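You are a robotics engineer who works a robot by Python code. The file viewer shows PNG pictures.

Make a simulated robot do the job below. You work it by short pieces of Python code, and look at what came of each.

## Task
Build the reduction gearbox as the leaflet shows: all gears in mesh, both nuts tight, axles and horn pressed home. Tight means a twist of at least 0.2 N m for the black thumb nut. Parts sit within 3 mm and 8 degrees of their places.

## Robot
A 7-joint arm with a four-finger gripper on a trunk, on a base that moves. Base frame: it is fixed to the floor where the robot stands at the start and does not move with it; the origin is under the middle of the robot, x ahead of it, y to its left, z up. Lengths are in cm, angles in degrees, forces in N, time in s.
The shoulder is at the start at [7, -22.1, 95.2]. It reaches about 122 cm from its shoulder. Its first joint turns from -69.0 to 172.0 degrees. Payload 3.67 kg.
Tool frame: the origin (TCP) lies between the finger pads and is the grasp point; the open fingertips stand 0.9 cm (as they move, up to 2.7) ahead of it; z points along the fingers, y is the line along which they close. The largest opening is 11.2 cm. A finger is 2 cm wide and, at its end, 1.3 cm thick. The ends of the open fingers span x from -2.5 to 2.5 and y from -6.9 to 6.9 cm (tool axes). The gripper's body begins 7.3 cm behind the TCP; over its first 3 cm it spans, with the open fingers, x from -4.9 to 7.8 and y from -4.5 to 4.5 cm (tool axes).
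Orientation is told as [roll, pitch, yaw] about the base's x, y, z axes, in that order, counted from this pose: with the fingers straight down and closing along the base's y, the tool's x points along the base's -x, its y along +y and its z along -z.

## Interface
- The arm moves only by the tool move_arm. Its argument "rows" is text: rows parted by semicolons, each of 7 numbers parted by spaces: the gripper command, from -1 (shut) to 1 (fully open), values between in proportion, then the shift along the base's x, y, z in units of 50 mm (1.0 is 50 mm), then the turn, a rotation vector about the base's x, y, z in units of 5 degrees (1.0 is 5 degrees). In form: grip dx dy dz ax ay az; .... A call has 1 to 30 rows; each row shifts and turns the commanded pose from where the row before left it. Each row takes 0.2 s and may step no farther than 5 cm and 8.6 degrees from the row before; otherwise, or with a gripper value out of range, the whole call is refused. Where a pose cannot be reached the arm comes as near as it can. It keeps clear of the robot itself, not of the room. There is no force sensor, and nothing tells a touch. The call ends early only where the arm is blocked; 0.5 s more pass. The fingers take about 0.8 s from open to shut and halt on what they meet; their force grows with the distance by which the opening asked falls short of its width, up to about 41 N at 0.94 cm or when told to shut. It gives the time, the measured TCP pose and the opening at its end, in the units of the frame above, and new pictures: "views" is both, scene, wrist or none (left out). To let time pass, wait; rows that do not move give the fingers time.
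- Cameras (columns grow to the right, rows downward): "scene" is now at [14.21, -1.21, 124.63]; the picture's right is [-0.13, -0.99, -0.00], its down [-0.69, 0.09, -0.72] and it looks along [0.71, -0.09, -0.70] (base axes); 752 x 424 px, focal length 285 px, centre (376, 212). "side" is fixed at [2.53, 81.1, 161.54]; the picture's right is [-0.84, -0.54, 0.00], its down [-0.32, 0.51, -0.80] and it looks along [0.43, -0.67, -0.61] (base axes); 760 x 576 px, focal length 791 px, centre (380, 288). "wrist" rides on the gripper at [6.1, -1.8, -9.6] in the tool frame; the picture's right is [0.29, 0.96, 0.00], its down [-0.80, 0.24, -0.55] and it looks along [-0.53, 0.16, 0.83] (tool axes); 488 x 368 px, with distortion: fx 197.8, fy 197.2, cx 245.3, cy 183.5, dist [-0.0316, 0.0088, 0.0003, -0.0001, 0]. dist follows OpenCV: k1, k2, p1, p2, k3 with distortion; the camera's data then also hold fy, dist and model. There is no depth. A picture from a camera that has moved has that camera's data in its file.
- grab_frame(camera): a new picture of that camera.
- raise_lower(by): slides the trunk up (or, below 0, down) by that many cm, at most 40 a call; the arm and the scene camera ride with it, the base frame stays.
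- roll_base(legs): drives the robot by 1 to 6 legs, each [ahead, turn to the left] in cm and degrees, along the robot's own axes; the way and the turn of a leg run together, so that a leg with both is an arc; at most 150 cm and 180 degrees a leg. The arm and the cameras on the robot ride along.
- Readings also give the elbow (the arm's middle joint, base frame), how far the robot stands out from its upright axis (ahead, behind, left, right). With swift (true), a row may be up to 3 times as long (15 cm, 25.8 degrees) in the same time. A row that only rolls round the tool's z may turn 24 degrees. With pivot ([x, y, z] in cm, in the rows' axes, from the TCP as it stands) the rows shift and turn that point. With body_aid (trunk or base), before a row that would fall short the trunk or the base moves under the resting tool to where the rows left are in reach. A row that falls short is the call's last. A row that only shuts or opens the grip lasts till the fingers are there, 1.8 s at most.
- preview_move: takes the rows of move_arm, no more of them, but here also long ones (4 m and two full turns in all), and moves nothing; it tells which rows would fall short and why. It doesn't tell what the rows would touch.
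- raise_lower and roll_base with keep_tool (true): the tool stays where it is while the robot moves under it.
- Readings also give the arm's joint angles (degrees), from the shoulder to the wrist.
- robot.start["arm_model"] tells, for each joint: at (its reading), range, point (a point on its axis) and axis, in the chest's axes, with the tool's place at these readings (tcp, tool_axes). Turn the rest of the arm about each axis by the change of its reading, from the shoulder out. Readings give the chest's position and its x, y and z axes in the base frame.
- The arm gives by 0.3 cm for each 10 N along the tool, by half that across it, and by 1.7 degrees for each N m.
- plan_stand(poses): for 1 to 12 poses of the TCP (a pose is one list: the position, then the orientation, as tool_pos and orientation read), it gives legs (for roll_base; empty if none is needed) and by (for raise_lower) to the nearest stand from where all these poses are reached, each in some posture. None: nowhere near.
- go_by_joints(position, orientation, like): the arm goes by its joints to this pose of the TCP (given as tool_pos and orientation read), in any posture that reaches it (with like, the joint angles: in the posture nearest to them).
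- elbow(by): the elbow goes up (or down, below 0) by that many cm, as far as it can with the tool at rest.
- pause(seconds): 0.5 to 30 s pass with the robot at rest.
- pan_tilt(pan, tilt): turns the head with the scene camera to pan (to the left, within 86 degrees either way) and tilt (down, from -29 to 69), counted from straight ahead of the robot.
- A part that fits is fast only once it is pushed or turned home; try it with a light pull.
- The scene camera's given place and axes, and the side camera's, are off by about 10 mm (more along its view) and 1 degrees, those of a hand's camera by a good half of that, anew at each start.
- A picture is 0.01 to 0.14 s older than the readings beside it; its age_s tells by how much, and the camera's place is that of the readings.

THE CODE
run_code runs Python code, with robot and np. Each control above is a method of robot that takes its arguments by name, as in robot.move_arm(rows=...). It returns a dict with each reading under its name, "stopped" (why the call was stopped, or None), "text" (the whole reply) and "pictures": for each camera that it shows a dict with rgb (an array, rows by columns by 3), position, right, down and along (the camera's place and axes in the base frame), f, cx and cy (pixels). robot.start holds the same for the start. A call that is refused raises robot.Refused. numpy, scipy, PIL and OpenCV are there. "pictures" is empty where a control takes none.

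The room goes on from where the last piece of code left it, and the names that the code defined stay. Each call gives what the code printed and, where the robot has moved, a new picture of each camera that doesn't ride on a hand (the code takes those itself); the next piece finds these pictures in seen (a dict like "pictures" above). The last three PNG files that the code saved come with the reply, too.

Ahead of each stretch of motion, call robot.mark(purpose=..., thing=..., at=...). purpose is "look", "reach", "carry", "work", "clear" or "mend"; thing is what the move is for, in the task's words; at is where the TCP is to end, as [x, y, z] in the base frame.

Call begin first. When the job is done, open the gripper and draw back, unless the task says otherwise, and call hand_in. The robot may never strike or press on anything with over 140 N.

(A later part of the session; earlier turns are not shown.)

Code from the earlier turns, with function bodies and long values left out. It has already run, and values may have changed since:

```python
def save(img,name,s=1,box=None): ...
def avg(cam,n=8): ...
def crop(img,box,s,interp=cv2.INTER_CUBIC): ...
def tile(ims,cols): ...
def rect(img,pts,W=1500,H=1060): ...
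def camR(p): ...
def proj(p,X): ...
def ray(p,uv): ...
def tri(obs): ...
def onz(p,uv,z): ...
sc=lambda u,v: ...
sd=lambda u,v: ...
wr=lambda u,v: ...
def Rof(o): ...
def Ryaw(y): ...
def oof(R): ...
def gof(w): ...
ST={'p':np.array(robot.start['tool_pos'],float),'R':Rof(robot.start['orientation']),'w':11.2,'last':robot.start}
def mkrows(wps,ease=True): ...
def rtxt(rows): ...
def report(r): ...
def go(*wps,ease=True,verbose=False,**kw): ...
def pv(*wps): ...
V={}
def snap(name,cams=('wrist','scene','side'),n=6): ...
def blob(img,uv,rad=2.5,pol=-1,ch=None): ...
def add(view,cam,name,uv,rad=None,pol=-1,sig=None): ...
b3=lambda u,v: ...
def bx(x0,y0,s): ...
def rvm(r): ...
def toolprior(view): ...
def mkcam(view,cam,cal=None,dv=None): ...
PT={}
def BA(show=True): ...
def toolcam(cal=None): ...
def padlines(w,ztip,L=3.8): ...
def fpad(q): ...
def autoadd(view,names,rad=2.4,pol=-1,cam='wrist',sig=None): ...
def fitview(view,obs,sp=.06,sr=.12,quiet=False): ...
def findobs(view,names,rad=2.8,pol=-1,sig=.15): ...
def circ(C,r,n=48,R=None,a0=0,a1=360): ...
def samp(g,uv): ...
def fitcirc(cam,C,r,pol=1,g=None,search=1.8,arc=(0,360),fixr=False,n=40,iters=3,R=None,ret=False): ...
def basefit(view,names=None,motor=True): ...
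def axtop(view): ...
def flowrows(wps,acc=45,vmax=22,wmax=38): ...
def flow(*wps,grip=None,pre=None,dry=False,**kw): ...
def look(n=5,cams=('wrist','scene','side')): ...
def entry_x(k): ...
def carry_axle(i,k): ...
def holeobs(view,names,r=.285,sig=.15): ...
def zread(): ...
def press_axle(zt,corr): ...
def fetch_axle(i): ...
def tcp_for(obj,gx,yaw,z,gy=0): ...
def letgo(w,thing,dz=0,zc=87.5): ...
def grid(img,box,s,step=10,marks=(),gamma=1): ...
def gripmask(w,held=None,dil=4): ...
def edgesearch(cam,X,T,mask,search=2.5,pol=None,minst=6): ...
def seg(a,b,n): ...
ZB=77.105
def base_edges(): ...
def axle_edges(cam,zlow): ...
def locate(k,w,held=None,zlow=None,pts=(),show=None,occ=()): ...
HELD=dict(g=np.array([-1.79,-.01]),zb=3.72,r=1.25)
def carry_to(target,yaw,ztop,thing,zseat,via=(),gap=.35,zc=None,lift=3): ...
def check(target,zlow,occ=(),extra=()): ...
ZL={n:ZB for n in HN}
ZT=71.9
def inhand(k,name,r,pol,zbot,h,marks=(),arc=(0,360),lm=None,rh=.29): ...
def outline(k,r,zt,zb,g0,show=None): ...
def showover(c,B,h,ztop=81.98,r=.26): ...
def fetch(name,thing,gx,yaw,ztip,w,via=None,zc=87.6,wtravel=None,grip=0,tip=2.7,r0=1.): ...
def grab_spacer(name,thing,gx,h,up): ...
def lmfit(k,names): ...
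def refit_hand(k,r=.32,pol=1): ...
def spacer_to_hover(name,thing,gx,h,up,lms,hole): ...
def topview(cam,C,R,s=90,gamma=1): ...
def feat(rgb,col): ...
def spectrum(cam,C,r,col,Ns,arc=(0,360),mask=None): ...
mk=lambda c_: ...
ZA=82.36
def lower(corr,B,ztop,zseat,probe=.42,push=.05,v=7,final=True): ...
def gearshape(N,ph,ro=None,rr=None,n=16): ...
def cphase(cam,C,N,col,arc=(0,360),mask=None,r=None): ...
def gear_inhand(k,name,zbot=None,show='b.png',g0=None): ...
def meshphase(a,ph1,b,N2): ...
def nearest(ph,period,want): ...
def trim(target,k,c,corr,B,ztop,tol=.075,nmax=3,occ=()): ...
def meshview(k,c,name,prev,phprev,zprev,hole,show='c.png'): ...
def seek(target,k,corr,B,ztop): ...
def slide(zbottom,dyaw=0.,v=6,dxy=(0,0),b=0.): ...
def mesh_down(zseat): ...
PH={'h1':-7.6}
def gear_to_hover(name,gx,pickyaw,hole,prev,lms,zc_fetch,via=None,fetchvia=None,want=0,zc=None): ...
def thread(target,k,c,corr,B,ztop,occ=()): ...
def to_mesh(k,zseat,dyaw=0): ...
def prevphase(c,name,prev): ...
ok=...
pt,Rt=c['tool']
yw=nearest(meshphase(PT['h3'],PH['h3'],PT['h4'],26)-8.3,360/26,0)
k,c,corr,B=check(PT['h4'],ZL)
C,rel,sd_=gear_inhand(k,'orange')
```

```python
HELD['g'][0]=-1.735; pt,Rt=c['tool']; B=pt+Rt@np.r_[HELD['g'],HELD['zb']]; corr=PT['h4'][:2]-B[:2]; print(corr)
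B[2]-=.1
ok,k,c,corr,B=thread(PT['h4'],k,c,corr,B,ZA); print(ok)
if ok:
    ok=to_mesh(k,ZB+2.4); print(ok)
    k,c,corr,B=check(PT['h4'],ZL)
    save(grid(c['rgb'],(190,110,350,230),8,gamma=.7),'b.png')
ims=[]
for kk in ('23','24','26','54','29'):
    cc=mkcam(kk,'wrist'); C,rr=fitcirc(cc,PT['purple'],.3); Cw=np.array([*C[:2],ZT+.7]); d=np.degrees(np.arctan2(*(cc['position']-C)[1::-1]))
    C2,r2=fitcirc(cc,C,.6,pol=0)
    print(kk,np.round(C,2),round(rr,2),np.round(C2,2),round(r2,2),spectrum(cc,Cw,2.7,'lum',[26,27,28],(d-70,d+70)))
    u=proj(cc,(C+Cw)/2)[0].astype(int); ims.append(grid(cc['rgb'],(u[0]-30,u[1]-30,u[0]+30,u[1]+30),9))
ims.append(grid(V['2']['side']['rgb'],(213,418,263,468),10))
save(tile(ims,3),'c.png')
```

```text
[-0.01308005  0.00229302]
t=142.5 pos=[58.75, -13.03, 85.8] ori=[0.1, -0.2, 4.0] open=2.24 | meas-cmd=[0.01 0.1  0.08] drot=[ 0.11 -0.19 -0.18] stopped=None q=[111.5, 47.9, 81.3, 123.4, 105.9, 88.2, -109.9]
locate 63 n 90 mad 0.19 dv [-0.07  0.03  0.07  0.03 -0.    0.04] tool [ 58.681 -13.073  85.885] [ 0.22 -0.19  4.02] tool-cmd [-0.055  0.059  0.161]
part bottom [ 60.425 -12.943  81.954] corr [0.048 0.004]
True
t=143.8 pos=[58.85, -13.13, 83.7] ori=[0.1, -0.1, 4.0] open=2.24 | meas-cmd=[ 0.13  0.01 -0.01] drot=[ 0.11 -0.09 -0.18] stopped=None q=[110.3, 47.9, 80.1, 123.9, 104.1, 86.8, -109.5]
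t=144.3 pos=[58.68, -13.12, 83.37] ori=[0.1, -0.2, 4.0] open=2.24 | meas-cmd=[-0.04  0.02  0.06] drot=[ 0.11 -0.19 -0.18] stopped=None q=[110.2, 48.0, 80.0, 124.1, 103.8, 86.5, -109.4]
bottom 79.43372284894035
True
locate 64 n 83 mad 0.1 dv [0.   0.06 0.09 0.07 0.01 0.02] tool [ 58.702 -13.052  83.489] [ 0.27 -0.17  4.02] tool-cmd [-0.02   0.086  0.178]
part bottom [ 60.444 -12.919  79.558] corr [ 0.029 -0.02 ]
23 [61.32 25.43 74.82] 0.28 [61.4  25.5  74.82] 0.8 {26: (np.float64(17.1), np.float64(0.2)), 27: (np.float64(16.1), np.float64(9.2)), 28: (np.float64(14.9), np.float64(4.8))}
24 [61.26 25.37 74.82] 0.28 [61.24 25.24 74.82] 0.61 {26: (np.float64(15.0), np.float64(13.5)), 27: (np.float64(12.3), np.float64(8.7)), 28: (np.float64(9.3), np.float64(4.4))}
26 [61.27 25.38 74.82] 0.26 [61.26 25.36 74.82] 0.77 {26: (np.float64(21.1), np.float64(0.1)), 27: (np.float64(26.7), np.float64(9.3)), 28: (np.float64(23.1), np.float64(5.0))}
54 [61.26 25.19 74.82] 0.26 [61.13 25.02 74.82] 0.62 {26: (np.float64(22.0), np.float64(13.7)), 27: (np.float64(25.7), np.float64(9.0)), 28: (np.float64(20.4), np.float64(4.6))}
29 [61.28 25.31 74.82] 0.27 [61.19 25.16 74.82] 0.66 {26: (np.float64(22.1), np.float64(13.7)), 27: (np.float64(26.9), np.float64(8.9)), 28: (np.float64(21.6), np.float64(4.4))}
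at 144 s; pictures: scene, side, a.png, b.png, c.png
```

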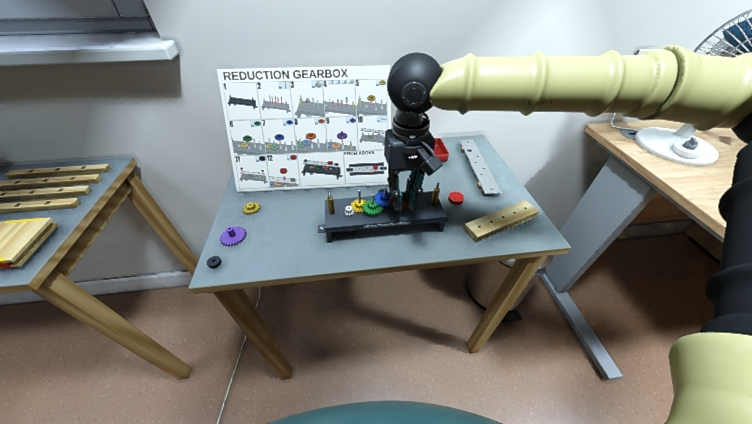

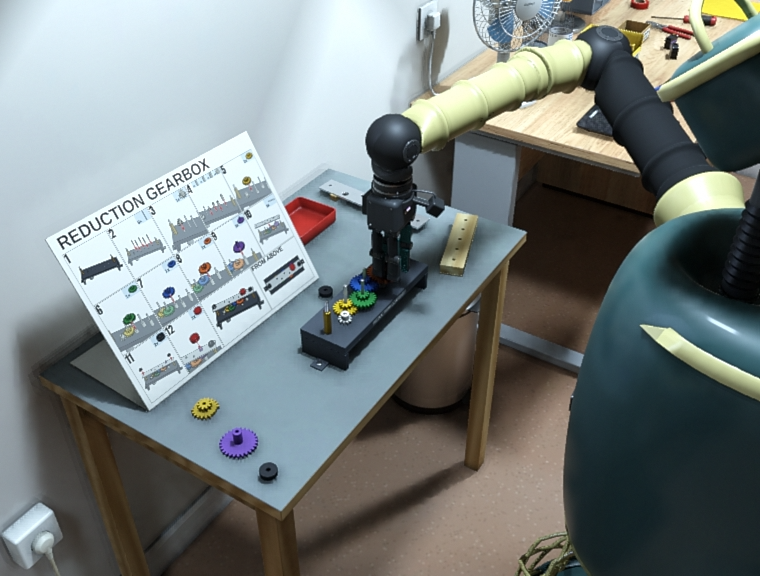

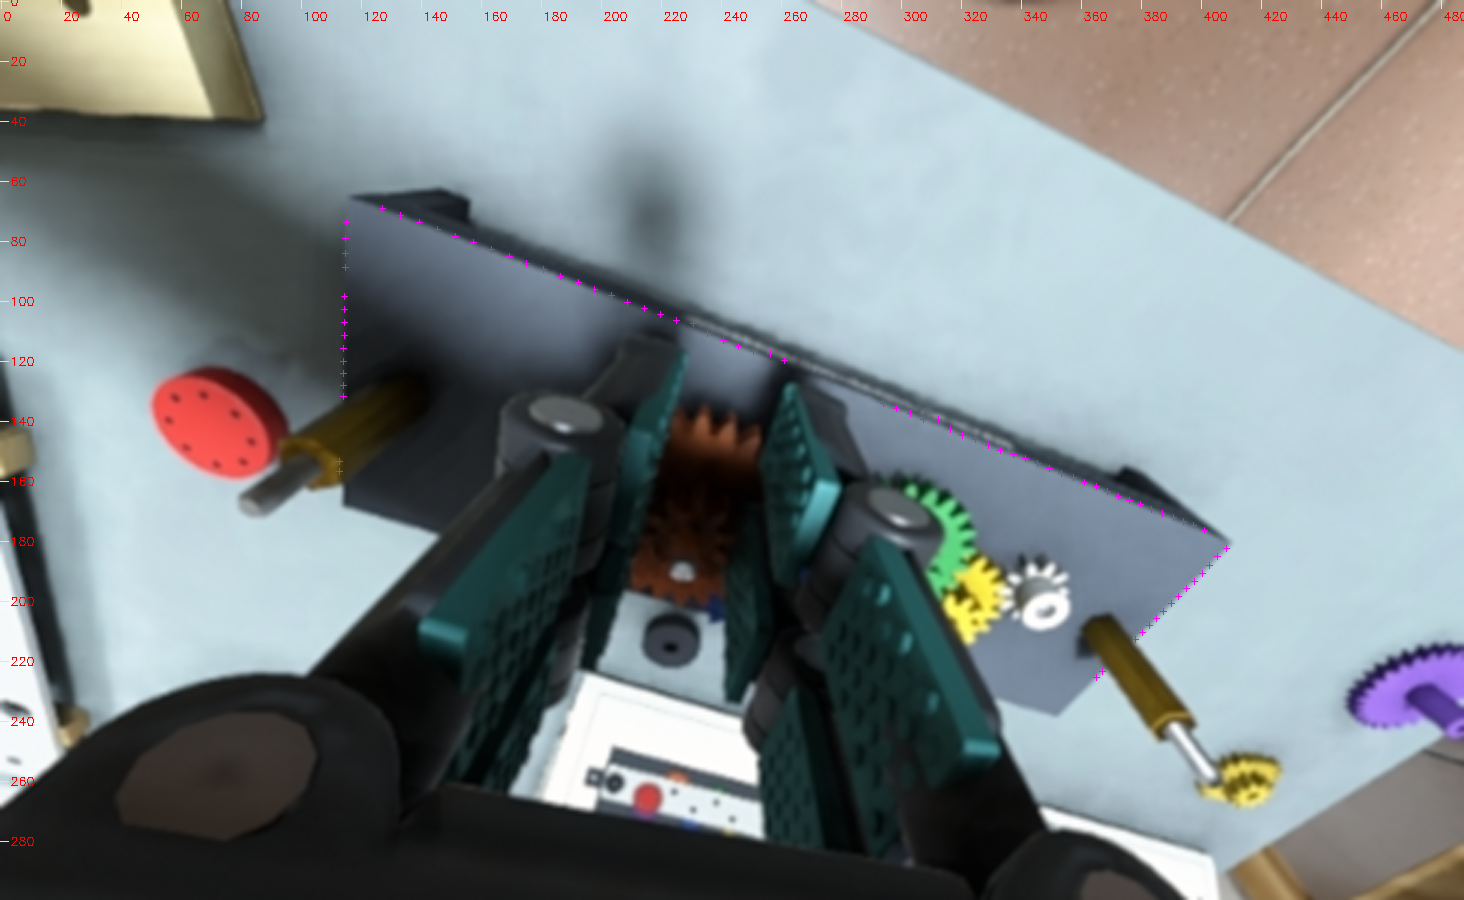

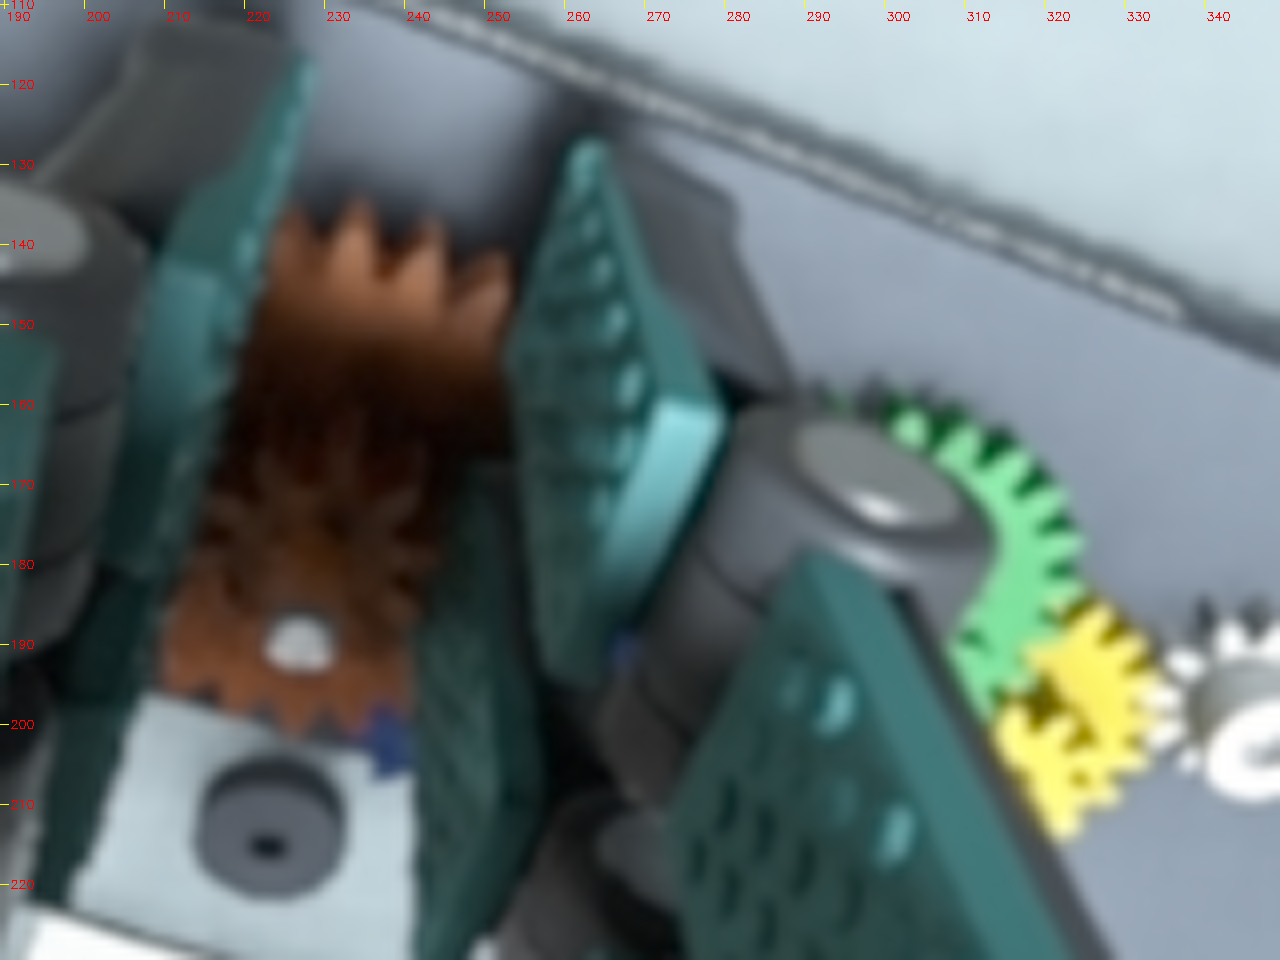

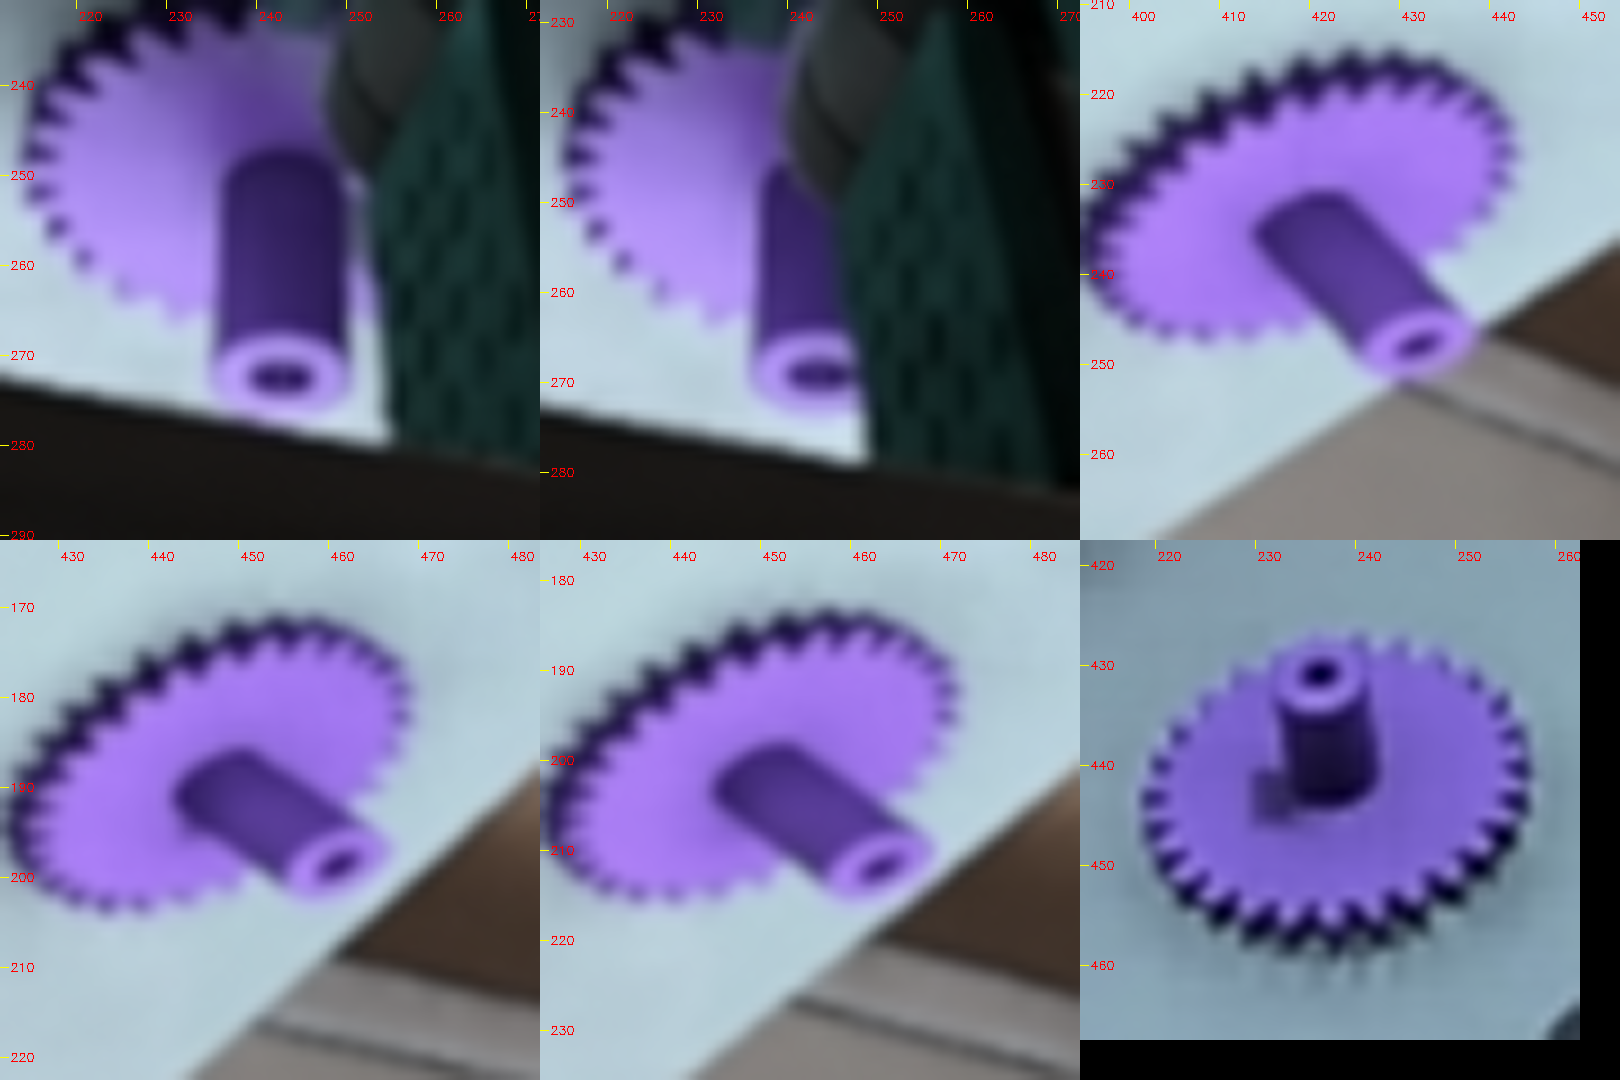

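```python
import inspect
k='64'
save(V[k]['side']['rgb'],'a.png')
save(V[k]['scene']['rgb'],'b.png')
save(V[k]['wrist']['rgb'],'c.png')
import os; print(os.listdir('.'))
```

```text
['now.json', '.link', '.new', 'a.png', '.mark', 'c.png', '.shown', 'printed.txt', 'pics', 'b.png']
at 144 s; pictures: a.png, b.png, c.png
```

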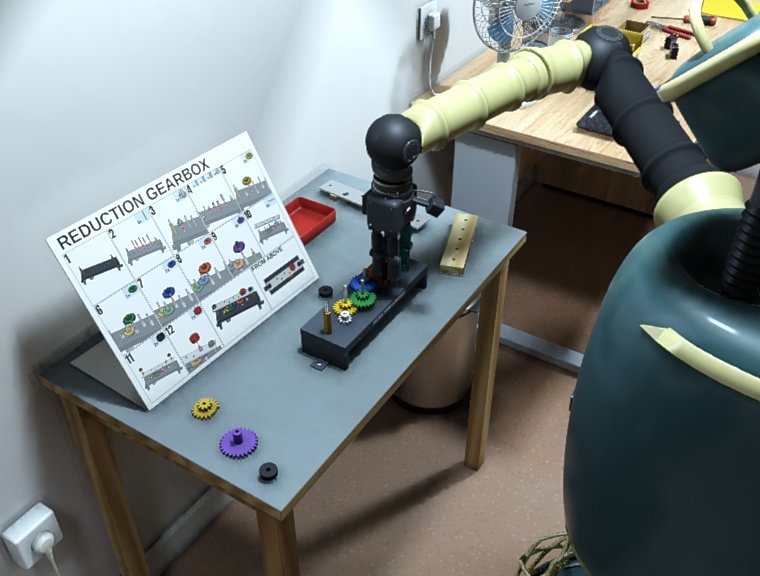

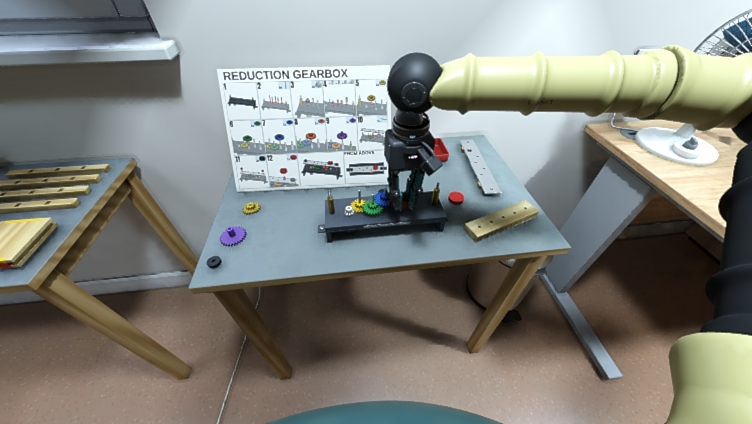

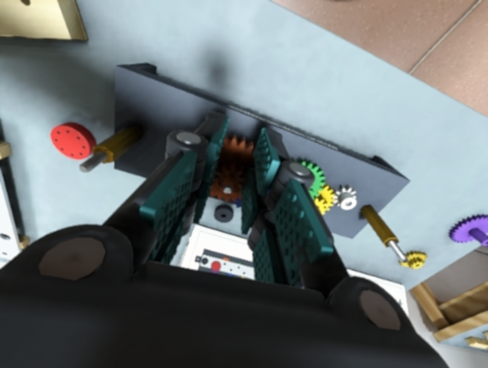

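```python
img=np.mean([V[k]['side']['rgb'] for k in V if 'side' in V[k] and int(k)>40],0)
save(crop(img,(130,170,330,400),5),'a.png')
print({k:(list(V[k].keys()), np.round(V[k]['r']['tool_pos'],1).tolist(), round(V[k]['r']['orientation'][2])) for k in V if k in ('0','1','2','3','4','5','6','7','21','41','44','45','46','58','62')})
img=V['0']['scene']['rgb']
save(crop(img,(215,60,420,200),6),'b.png')
```

```text
{'0': (['wrist', 'scene', 'side', 'r', 'tp'], [48.1, 24.1, 105.6], 0), '1': (['wrist', 'scene', 'side', 'r', 'cmd', 'tp'], [57.0, -2.8, 95.9], 0), '2': (['wrist', 'scene', 'side', 'r', 'cmd', 'tp'], [59.1, -18.9, 91.9], 8), '3': (['wrist', 'scene', 'side', 'r', 'cmd', 'tp'], [57.2, -30.6, 82.5], 0), '4': (['wrist', 'scene', 'side', 'r', 'cmd', 'tp'], [57.1, -30.5, 79.4], 0), '5': (['wrist', 'scene', 'side', 'r', 'cmd', 'tp'], [63.8, -3.8, 86.1], 0), '6': (['wrist', 'scene', 'side', 'r', 'cmd', 'tp'], [63.9, -4.1, 84.2], 0), '7': (['wrist', 'scene', 'side', 'r', 'cmd', 'tp'], [63.9, -3.9, 83.0], 0), '21': (['wrist', 'scene', 'side', 'r', 'cmd', 'tp'], [63.8, -16.2, 84.0], 0), '41': (['wrist', 'scene', 'side', 'r', 'cmd', 'tp'], [63.5, -16.3, 87.2], 0), '44': (['wrist', 'scene', 'side', 'r', 'cmd', 'tp'], [63.5, -16.3, 87.2], 0), '45': (['wrist', 'scene', 'side', 'r', 'cmd', 'tp'], [63.4, -16.3, 81.8], 0), '46': (['wrist', 'scene', 'side', 'r', 'cmd', 'tp'], [79.0, -31.3, 75.6], -8), '58': (['wrist', 'scene', 'side', 'r', 'cmd', 'tp'], [64.0, -9.7, 86.4], -1), '62': (['wrist', 'scene', 'side', 'r', 'cmd', 'tp'], [58.7, -13.1, 87.0], 4)}
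at 144 s; pictures: a.png, b.png
```

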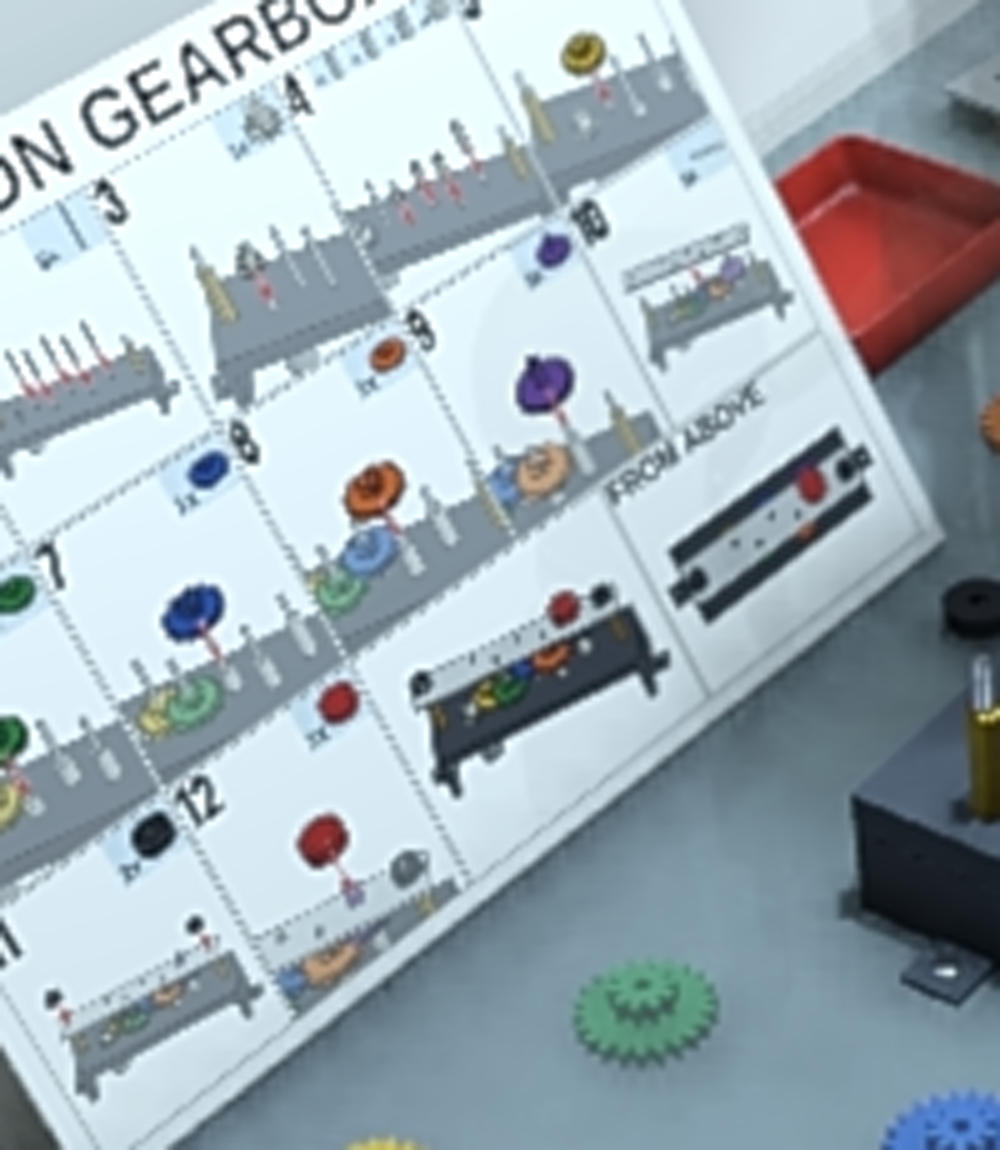

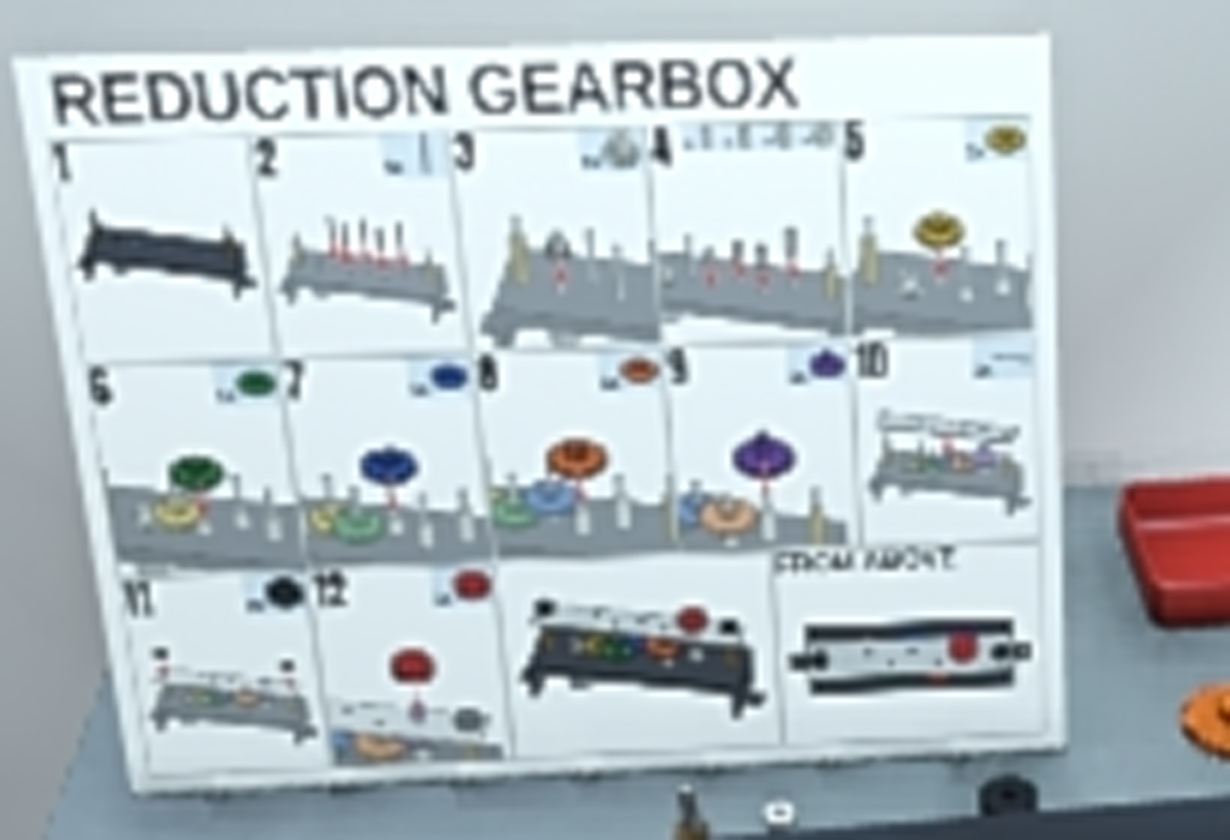

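```python
PH['h4']=4.0; ZL['h4']=81.2
mp=meshphase(PT['h4'],PH['h4'],PT['h5'],27); dy=nearest(mp-9.1,360/27,0); print('mesh phase',mp,'turn',dy)
letgo(2.8,'orange gear')
k=fetch('purple','purple gear',1.6,-dy,ZT+.7+.4,2.6,zc=87.4)
save(crop(V[k]['wrist']['rgb'],(0,0,488,368),2),'a.png')
```

```text
mesh phase 3.64766359294644 turn -5.45233640705356
t=149.0 pos=[62.99, 25.54, 75.69] ori=[0.2, 0.1, 5.4] open=1.33 | meas-cmd=[ 0.1   0.07 -0.01] drot=[ 0.19  0.12 -0.05] stopped=None q=[103.4, 3.3, 78.5, 94.0, 102.9, 78.5, -97.3]
at 149 s; pictures: scene, side, a.png
```

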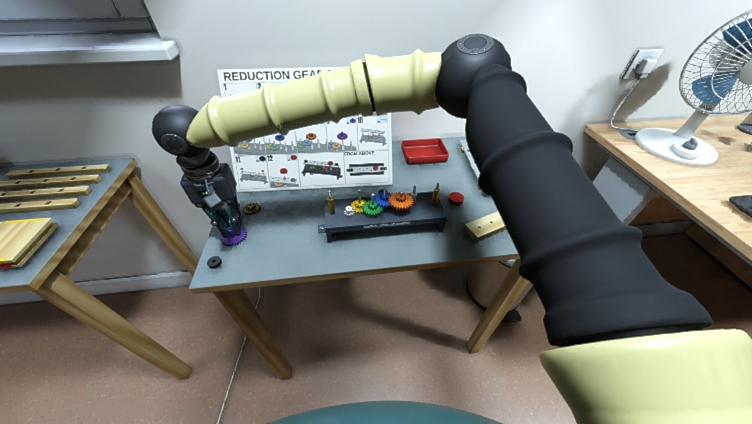

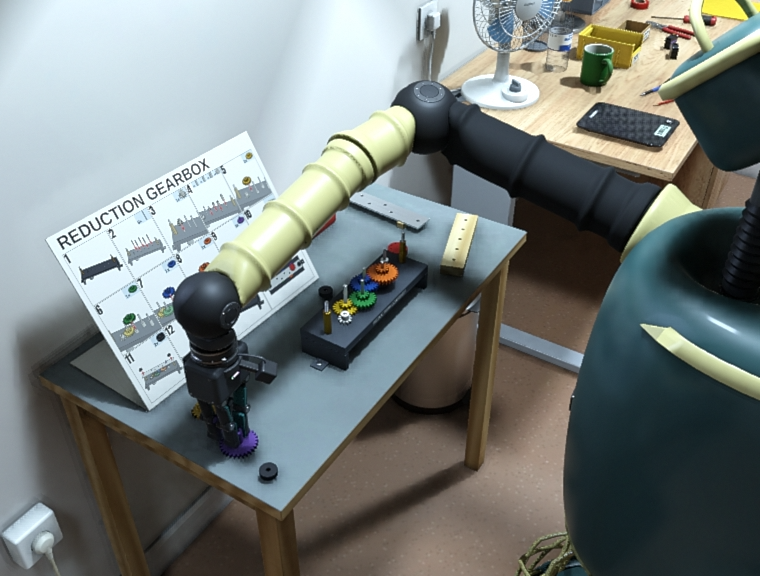

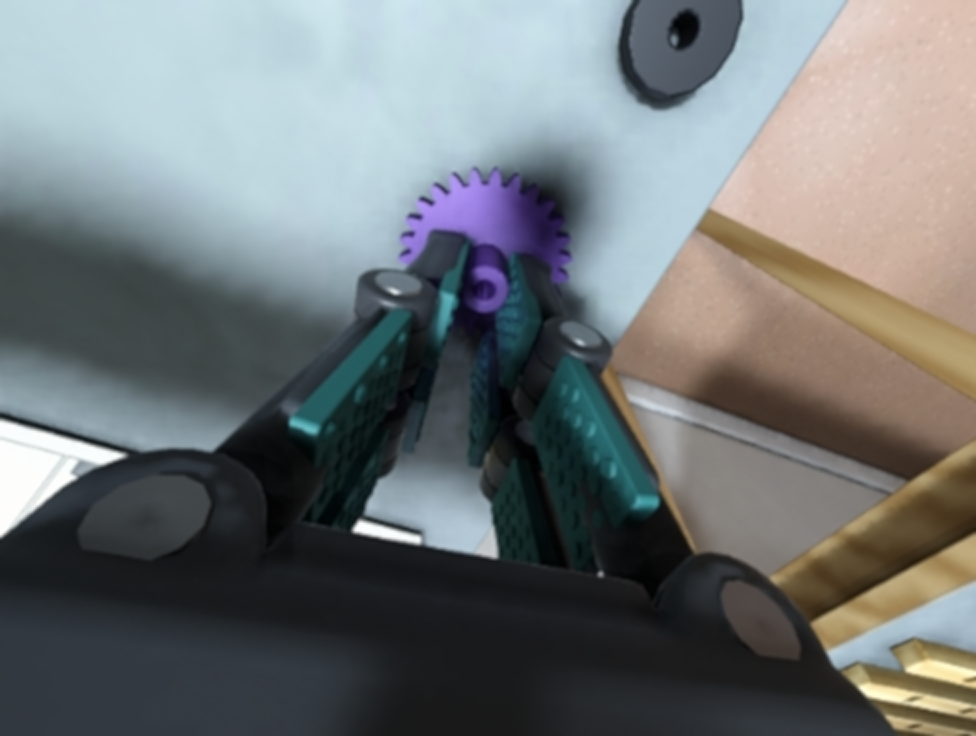

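```python
print(k)
pt,Rt=mkcam(k,'wrist')['tool']; print(pt)
HELD.update(g=np.array([1.68,0.]),zb=pt[2]-ZT,h=2.92,r=2.9)
C,rel,sd=gear_inhand(k,'purple')
cam=dict(toolcam()); cam['rgb']=V[k]['wrist']['rgb']
print(fitcirc(cam,[*C[:2],HELD['zb']-2.92],.66,pol=-1,ret=True,search=2))
print(fitcirc(cam,[*C[:2],HELD['zb']-2.92],.32,pol=1,ret=True,search=1.5))
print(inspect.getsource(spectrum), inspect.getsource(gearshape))
```

```text
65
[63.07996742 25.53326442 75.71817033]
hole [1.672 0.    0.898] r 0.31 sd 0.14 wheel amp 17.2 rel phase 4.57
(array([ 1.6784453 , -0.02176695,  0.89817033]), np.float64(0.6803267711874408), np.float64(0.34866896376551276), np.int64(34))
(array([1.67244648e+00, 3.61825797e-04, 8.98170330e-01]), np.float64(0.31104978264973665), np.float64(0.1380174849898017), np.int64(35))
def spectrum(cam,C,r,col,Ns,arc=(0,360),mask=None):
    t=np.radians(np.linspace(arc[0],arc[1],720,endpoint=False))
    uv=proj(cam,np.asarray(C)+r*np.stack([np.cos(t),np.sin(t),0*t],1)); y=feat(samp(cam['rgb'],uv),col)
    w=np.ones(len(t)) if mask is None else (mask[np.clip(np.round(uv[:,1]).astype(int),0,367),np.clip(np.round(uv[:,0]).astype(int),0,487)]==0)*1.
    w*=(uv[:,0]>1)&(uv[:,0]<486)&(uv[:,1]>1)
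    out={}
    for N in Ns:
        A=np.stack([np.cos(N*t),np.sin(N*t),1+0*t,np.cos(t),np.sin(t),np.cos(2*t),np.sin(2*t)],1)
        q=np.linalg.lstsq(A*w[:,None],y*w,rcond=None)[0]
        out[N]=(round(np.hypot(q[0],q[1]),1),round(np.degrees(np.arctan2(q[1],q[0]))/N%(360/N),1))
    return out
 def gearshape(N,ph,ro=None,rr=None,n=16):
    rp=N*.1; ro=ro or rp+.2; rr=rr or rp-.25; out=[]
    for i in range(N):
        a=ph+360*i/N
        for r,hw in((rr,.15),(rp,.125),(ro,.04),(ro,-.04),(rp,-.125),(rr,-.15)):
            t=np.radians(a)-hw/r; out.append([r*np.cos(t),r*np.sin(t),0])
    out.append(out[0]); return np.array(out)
at 149 s; pictures: b.png
```

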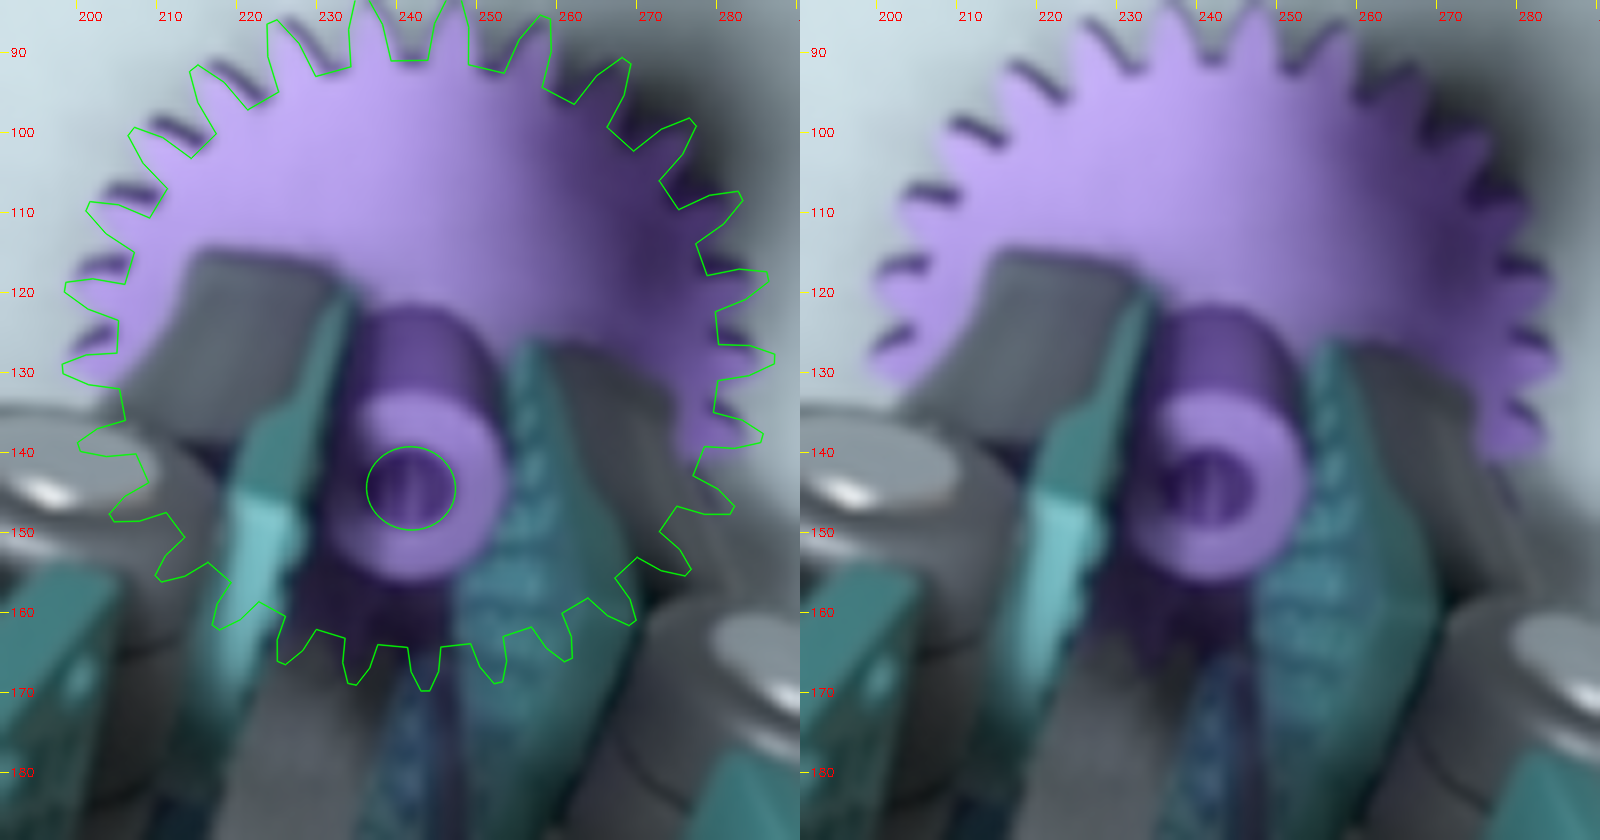

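```python
HELD['g']=C[:2].copy()
yaw=nearest(mp-4.3,360/27,0); print(yaw)
carry_to(PT['h5'],yaw,ZA,'purple gear',ZB+3.2,via=[dict(p=[63.1,17,88.4],r=4,yaw=3)],gap=.4,zc=87.8)
k,c,corr,B=check(PT['h5'],ZL)
C2,rel2,sd=gear_inhand(k,'purple')
ph=prevphase(c,'purple','h4')
```

```text
-0.6523364070535598
t=152.1 pos=[63.63, -16.43, 86.86] ori=[-0.1, 0.2, -0.8] open=1.29 | meas-cmd=[-0.13 -0.07  0.28] drot=[-0.1   0.2  -0.15] stopped=None q=[111.8, 49.0, 80.2, 116.9, 105.7, 89.9, -112.5]
locate 66 n 160 mad 0.12 dv [-0.08  0.02  0.11  0.14  0.03 -0.05] tool [ 63.605 -16.402  87.021] [ 0.01  0.16 -0.77] tool-cmd [-0.156 -0.042  0.443]
part bottom [ 61.922 -16.378  83.208] corr [0.147 0.113]
hole [ 1.938 -0.072  0.898] r 0.30 sd 0.12 wheel amp 4.7 rel phase 0.87
previous pinion 31.7 1.0 expected 4.0
at 152 s; pictures: scene, side, a.png, b.png, c.png
```

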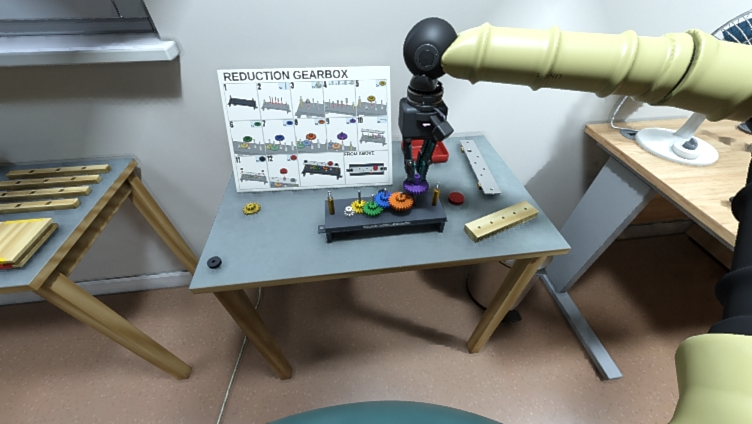

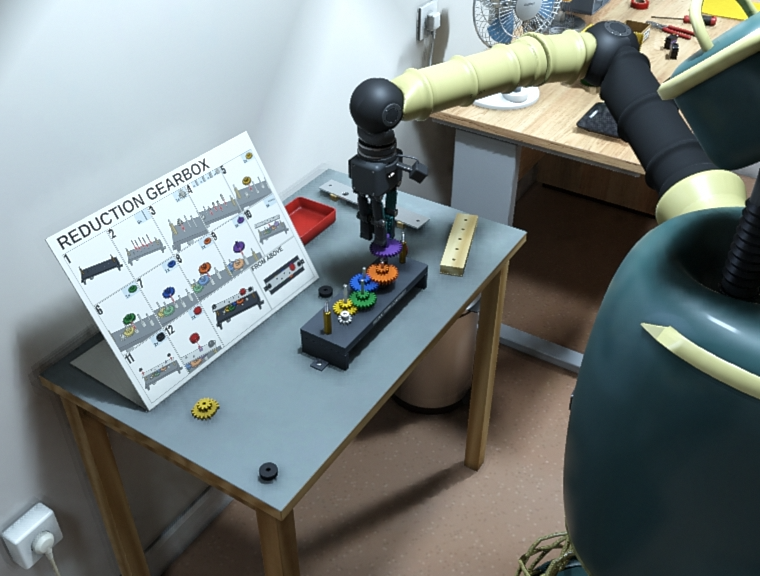

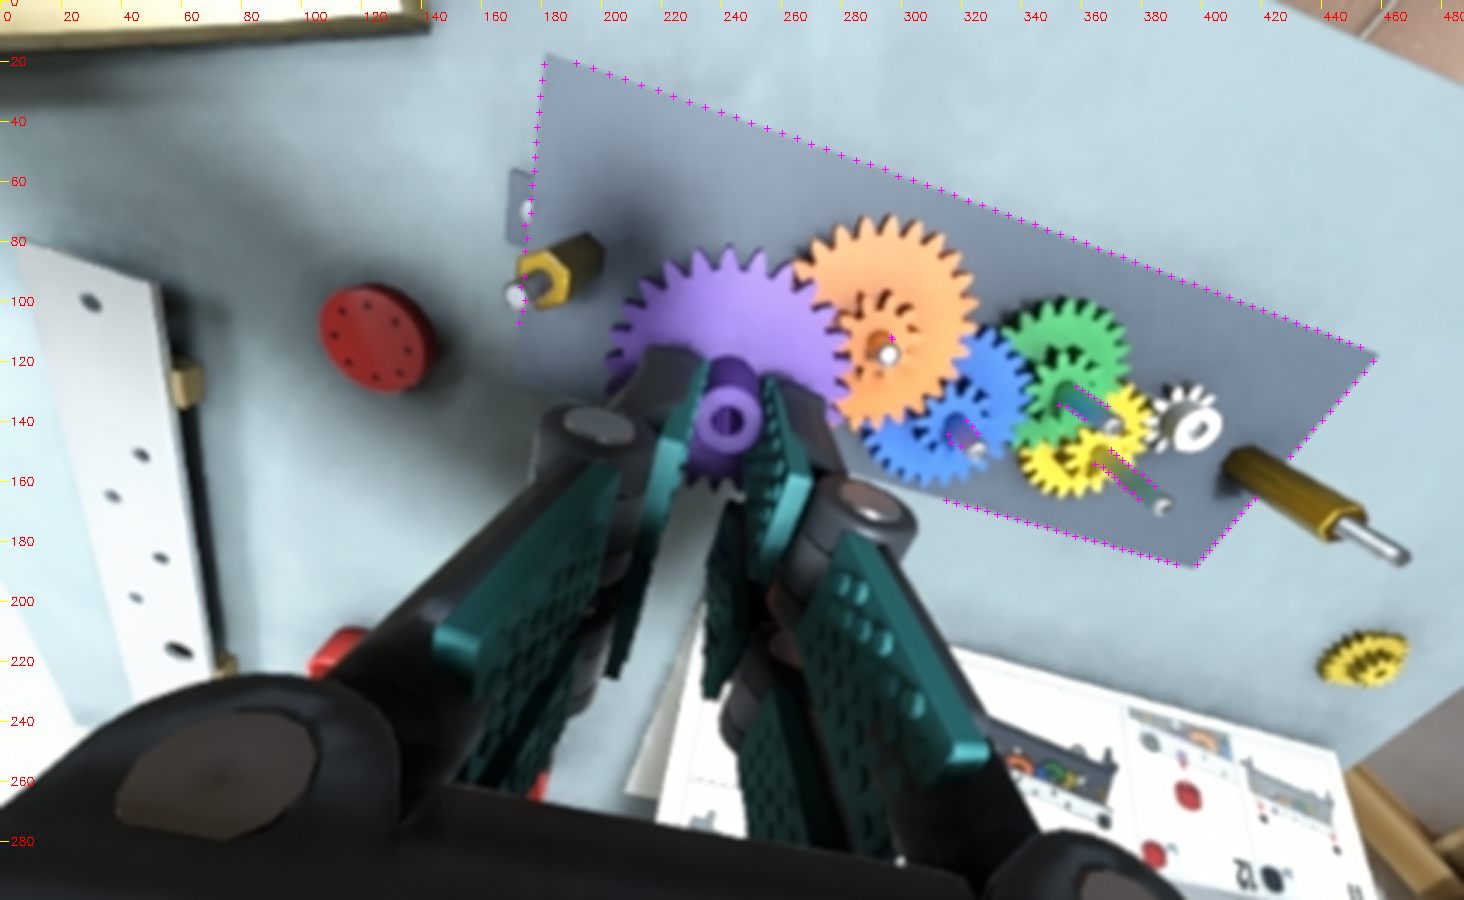

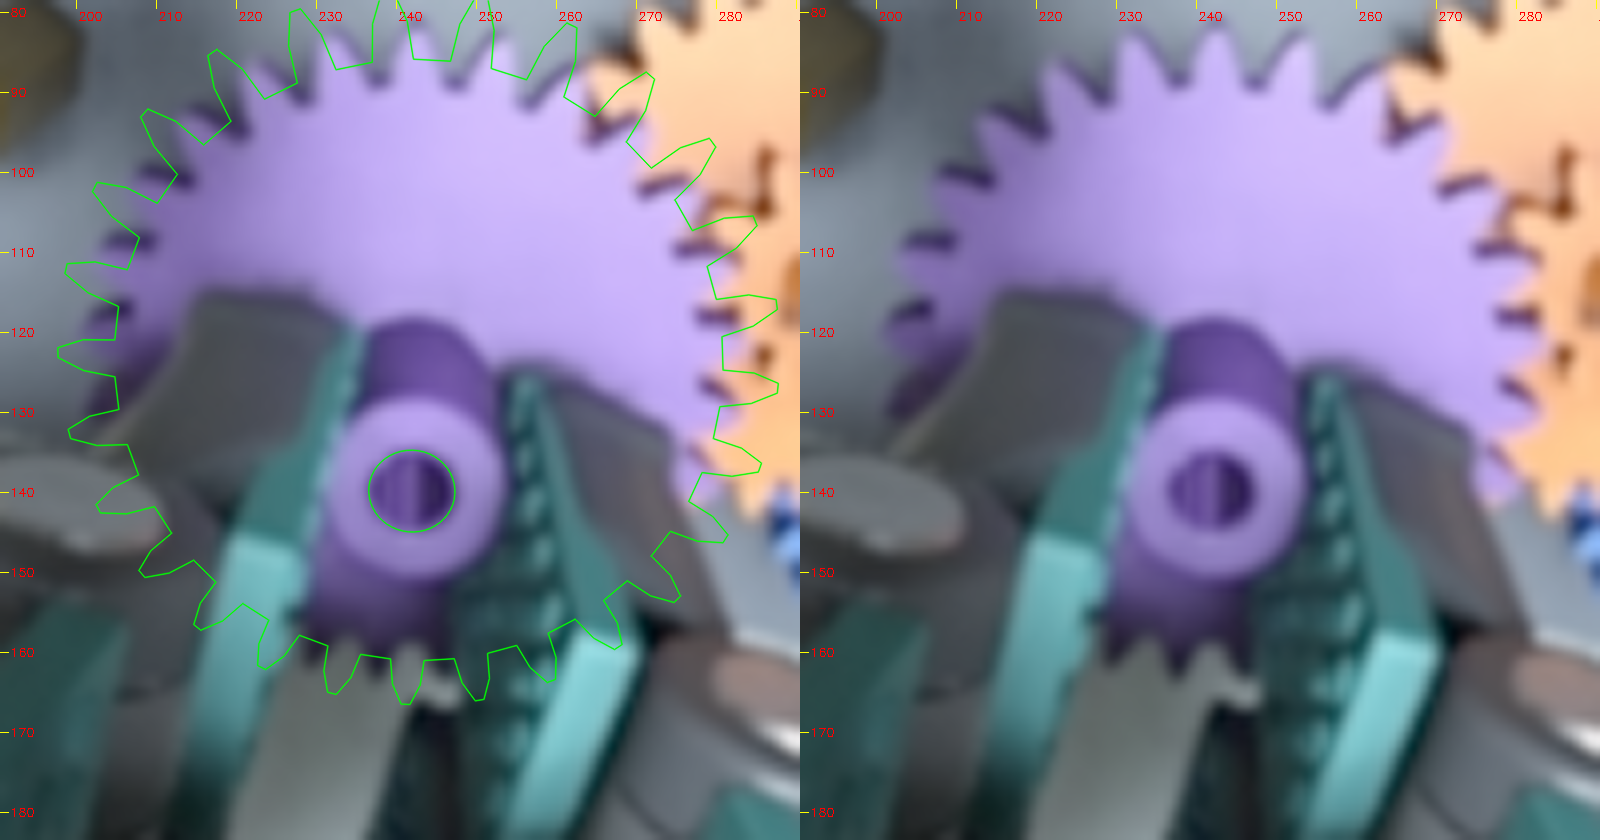

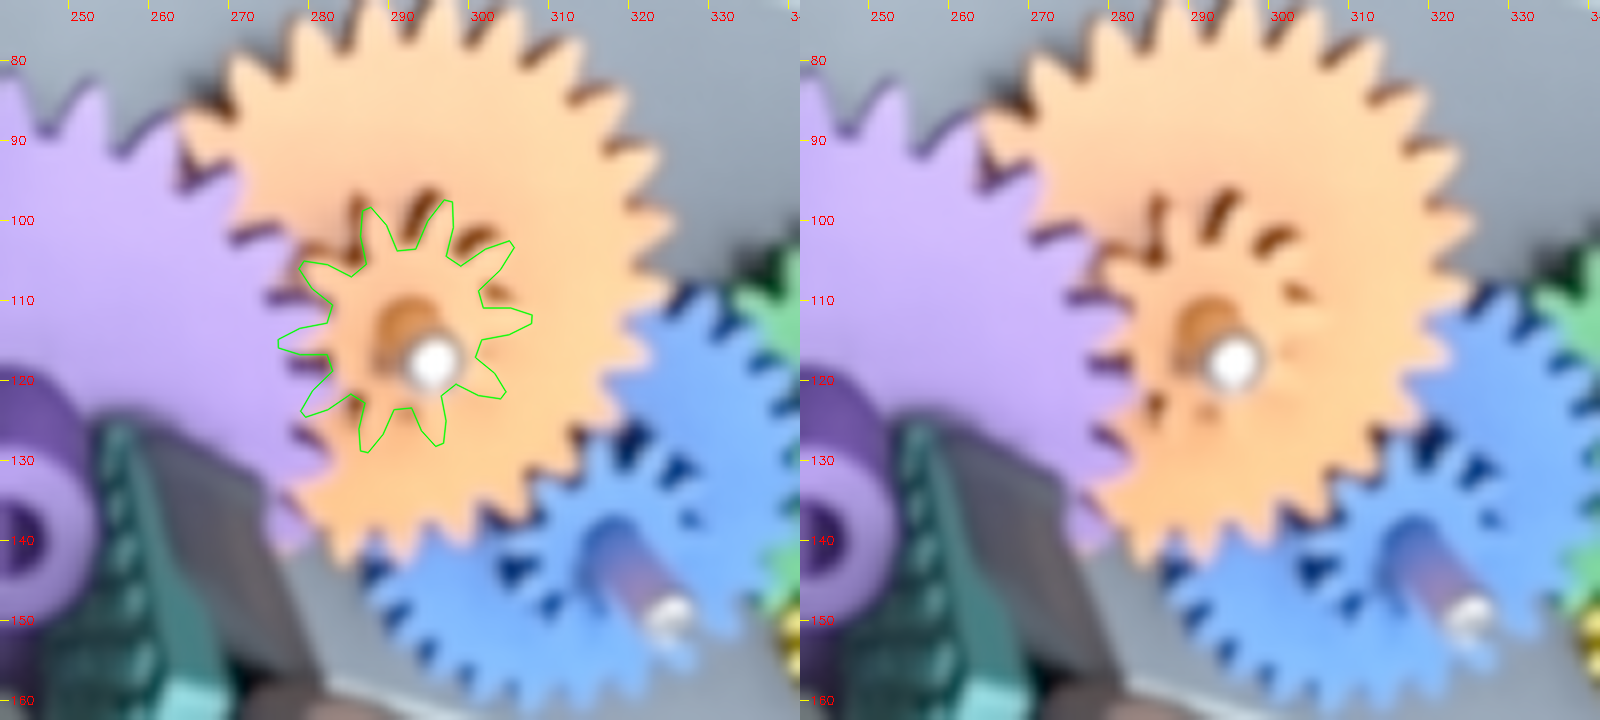

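```python
def purple_pts(q):
    # q: x,y,z of wheel top centre (tool), tilt rx, ry, phase
    R=rvm([q[3],q[4],0]); 
    return R,np.array(q[:3])
def fit_purple(k,q0,H=2.22,sig_t=3.,show=None):
    cam=dict(toolcam()); cam['rgb']=V[k]['wrist']['rgb']; img=cam['rgb'].astype(float)
    m=gripmask(1.3,dil=2); q=np.array(q0,float)
    # hole and outer circle edge points (from circle fits at nominal height)
    def circpts(C,r,pol,arc=(0,360)):
        C_,r_=fitcirc(cam,C,r,pol=pol,search=2,arc=arc); return proj(cam,C_)[0],r_/np.linalg.norm((C_-cam['position'])@cam['along'])
    uh,rh=circpts([q[0],q[1],q[2]-H],.31,1)
    # wheel: correlation of a rendered mask with "purpleness"
    pur=(img[...,2]-img[...,1])/(img.sum(2)+30)
    t=np.radians(np.arange(-110,110,.25))
    def teeth(q,r):
        R=rvm([q[3],q[4],0]); P=q[:3]+(r*np.stack([np.cos(t),np.sin(t),0*t],1))@R.T; return proj(cam,P)
    return uh,rh
for kk in('65','66'):
    print(fit_purple(kk,[1.7,0,3.1,0,0,0]))
save(tile([grid(V[kk]['wrist']['rgb'],(192,75,292,175),8,gamma=.8) for kk in('65','66')],2),'a.png')
```

```text
(array([241.88150989, 144.63131214]), np.float64(0.028162664422125384))
(array([241.98660833, 139.96952295]), np.float64(0.027306926306973203))
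at 152 s; pictures: a.png
```

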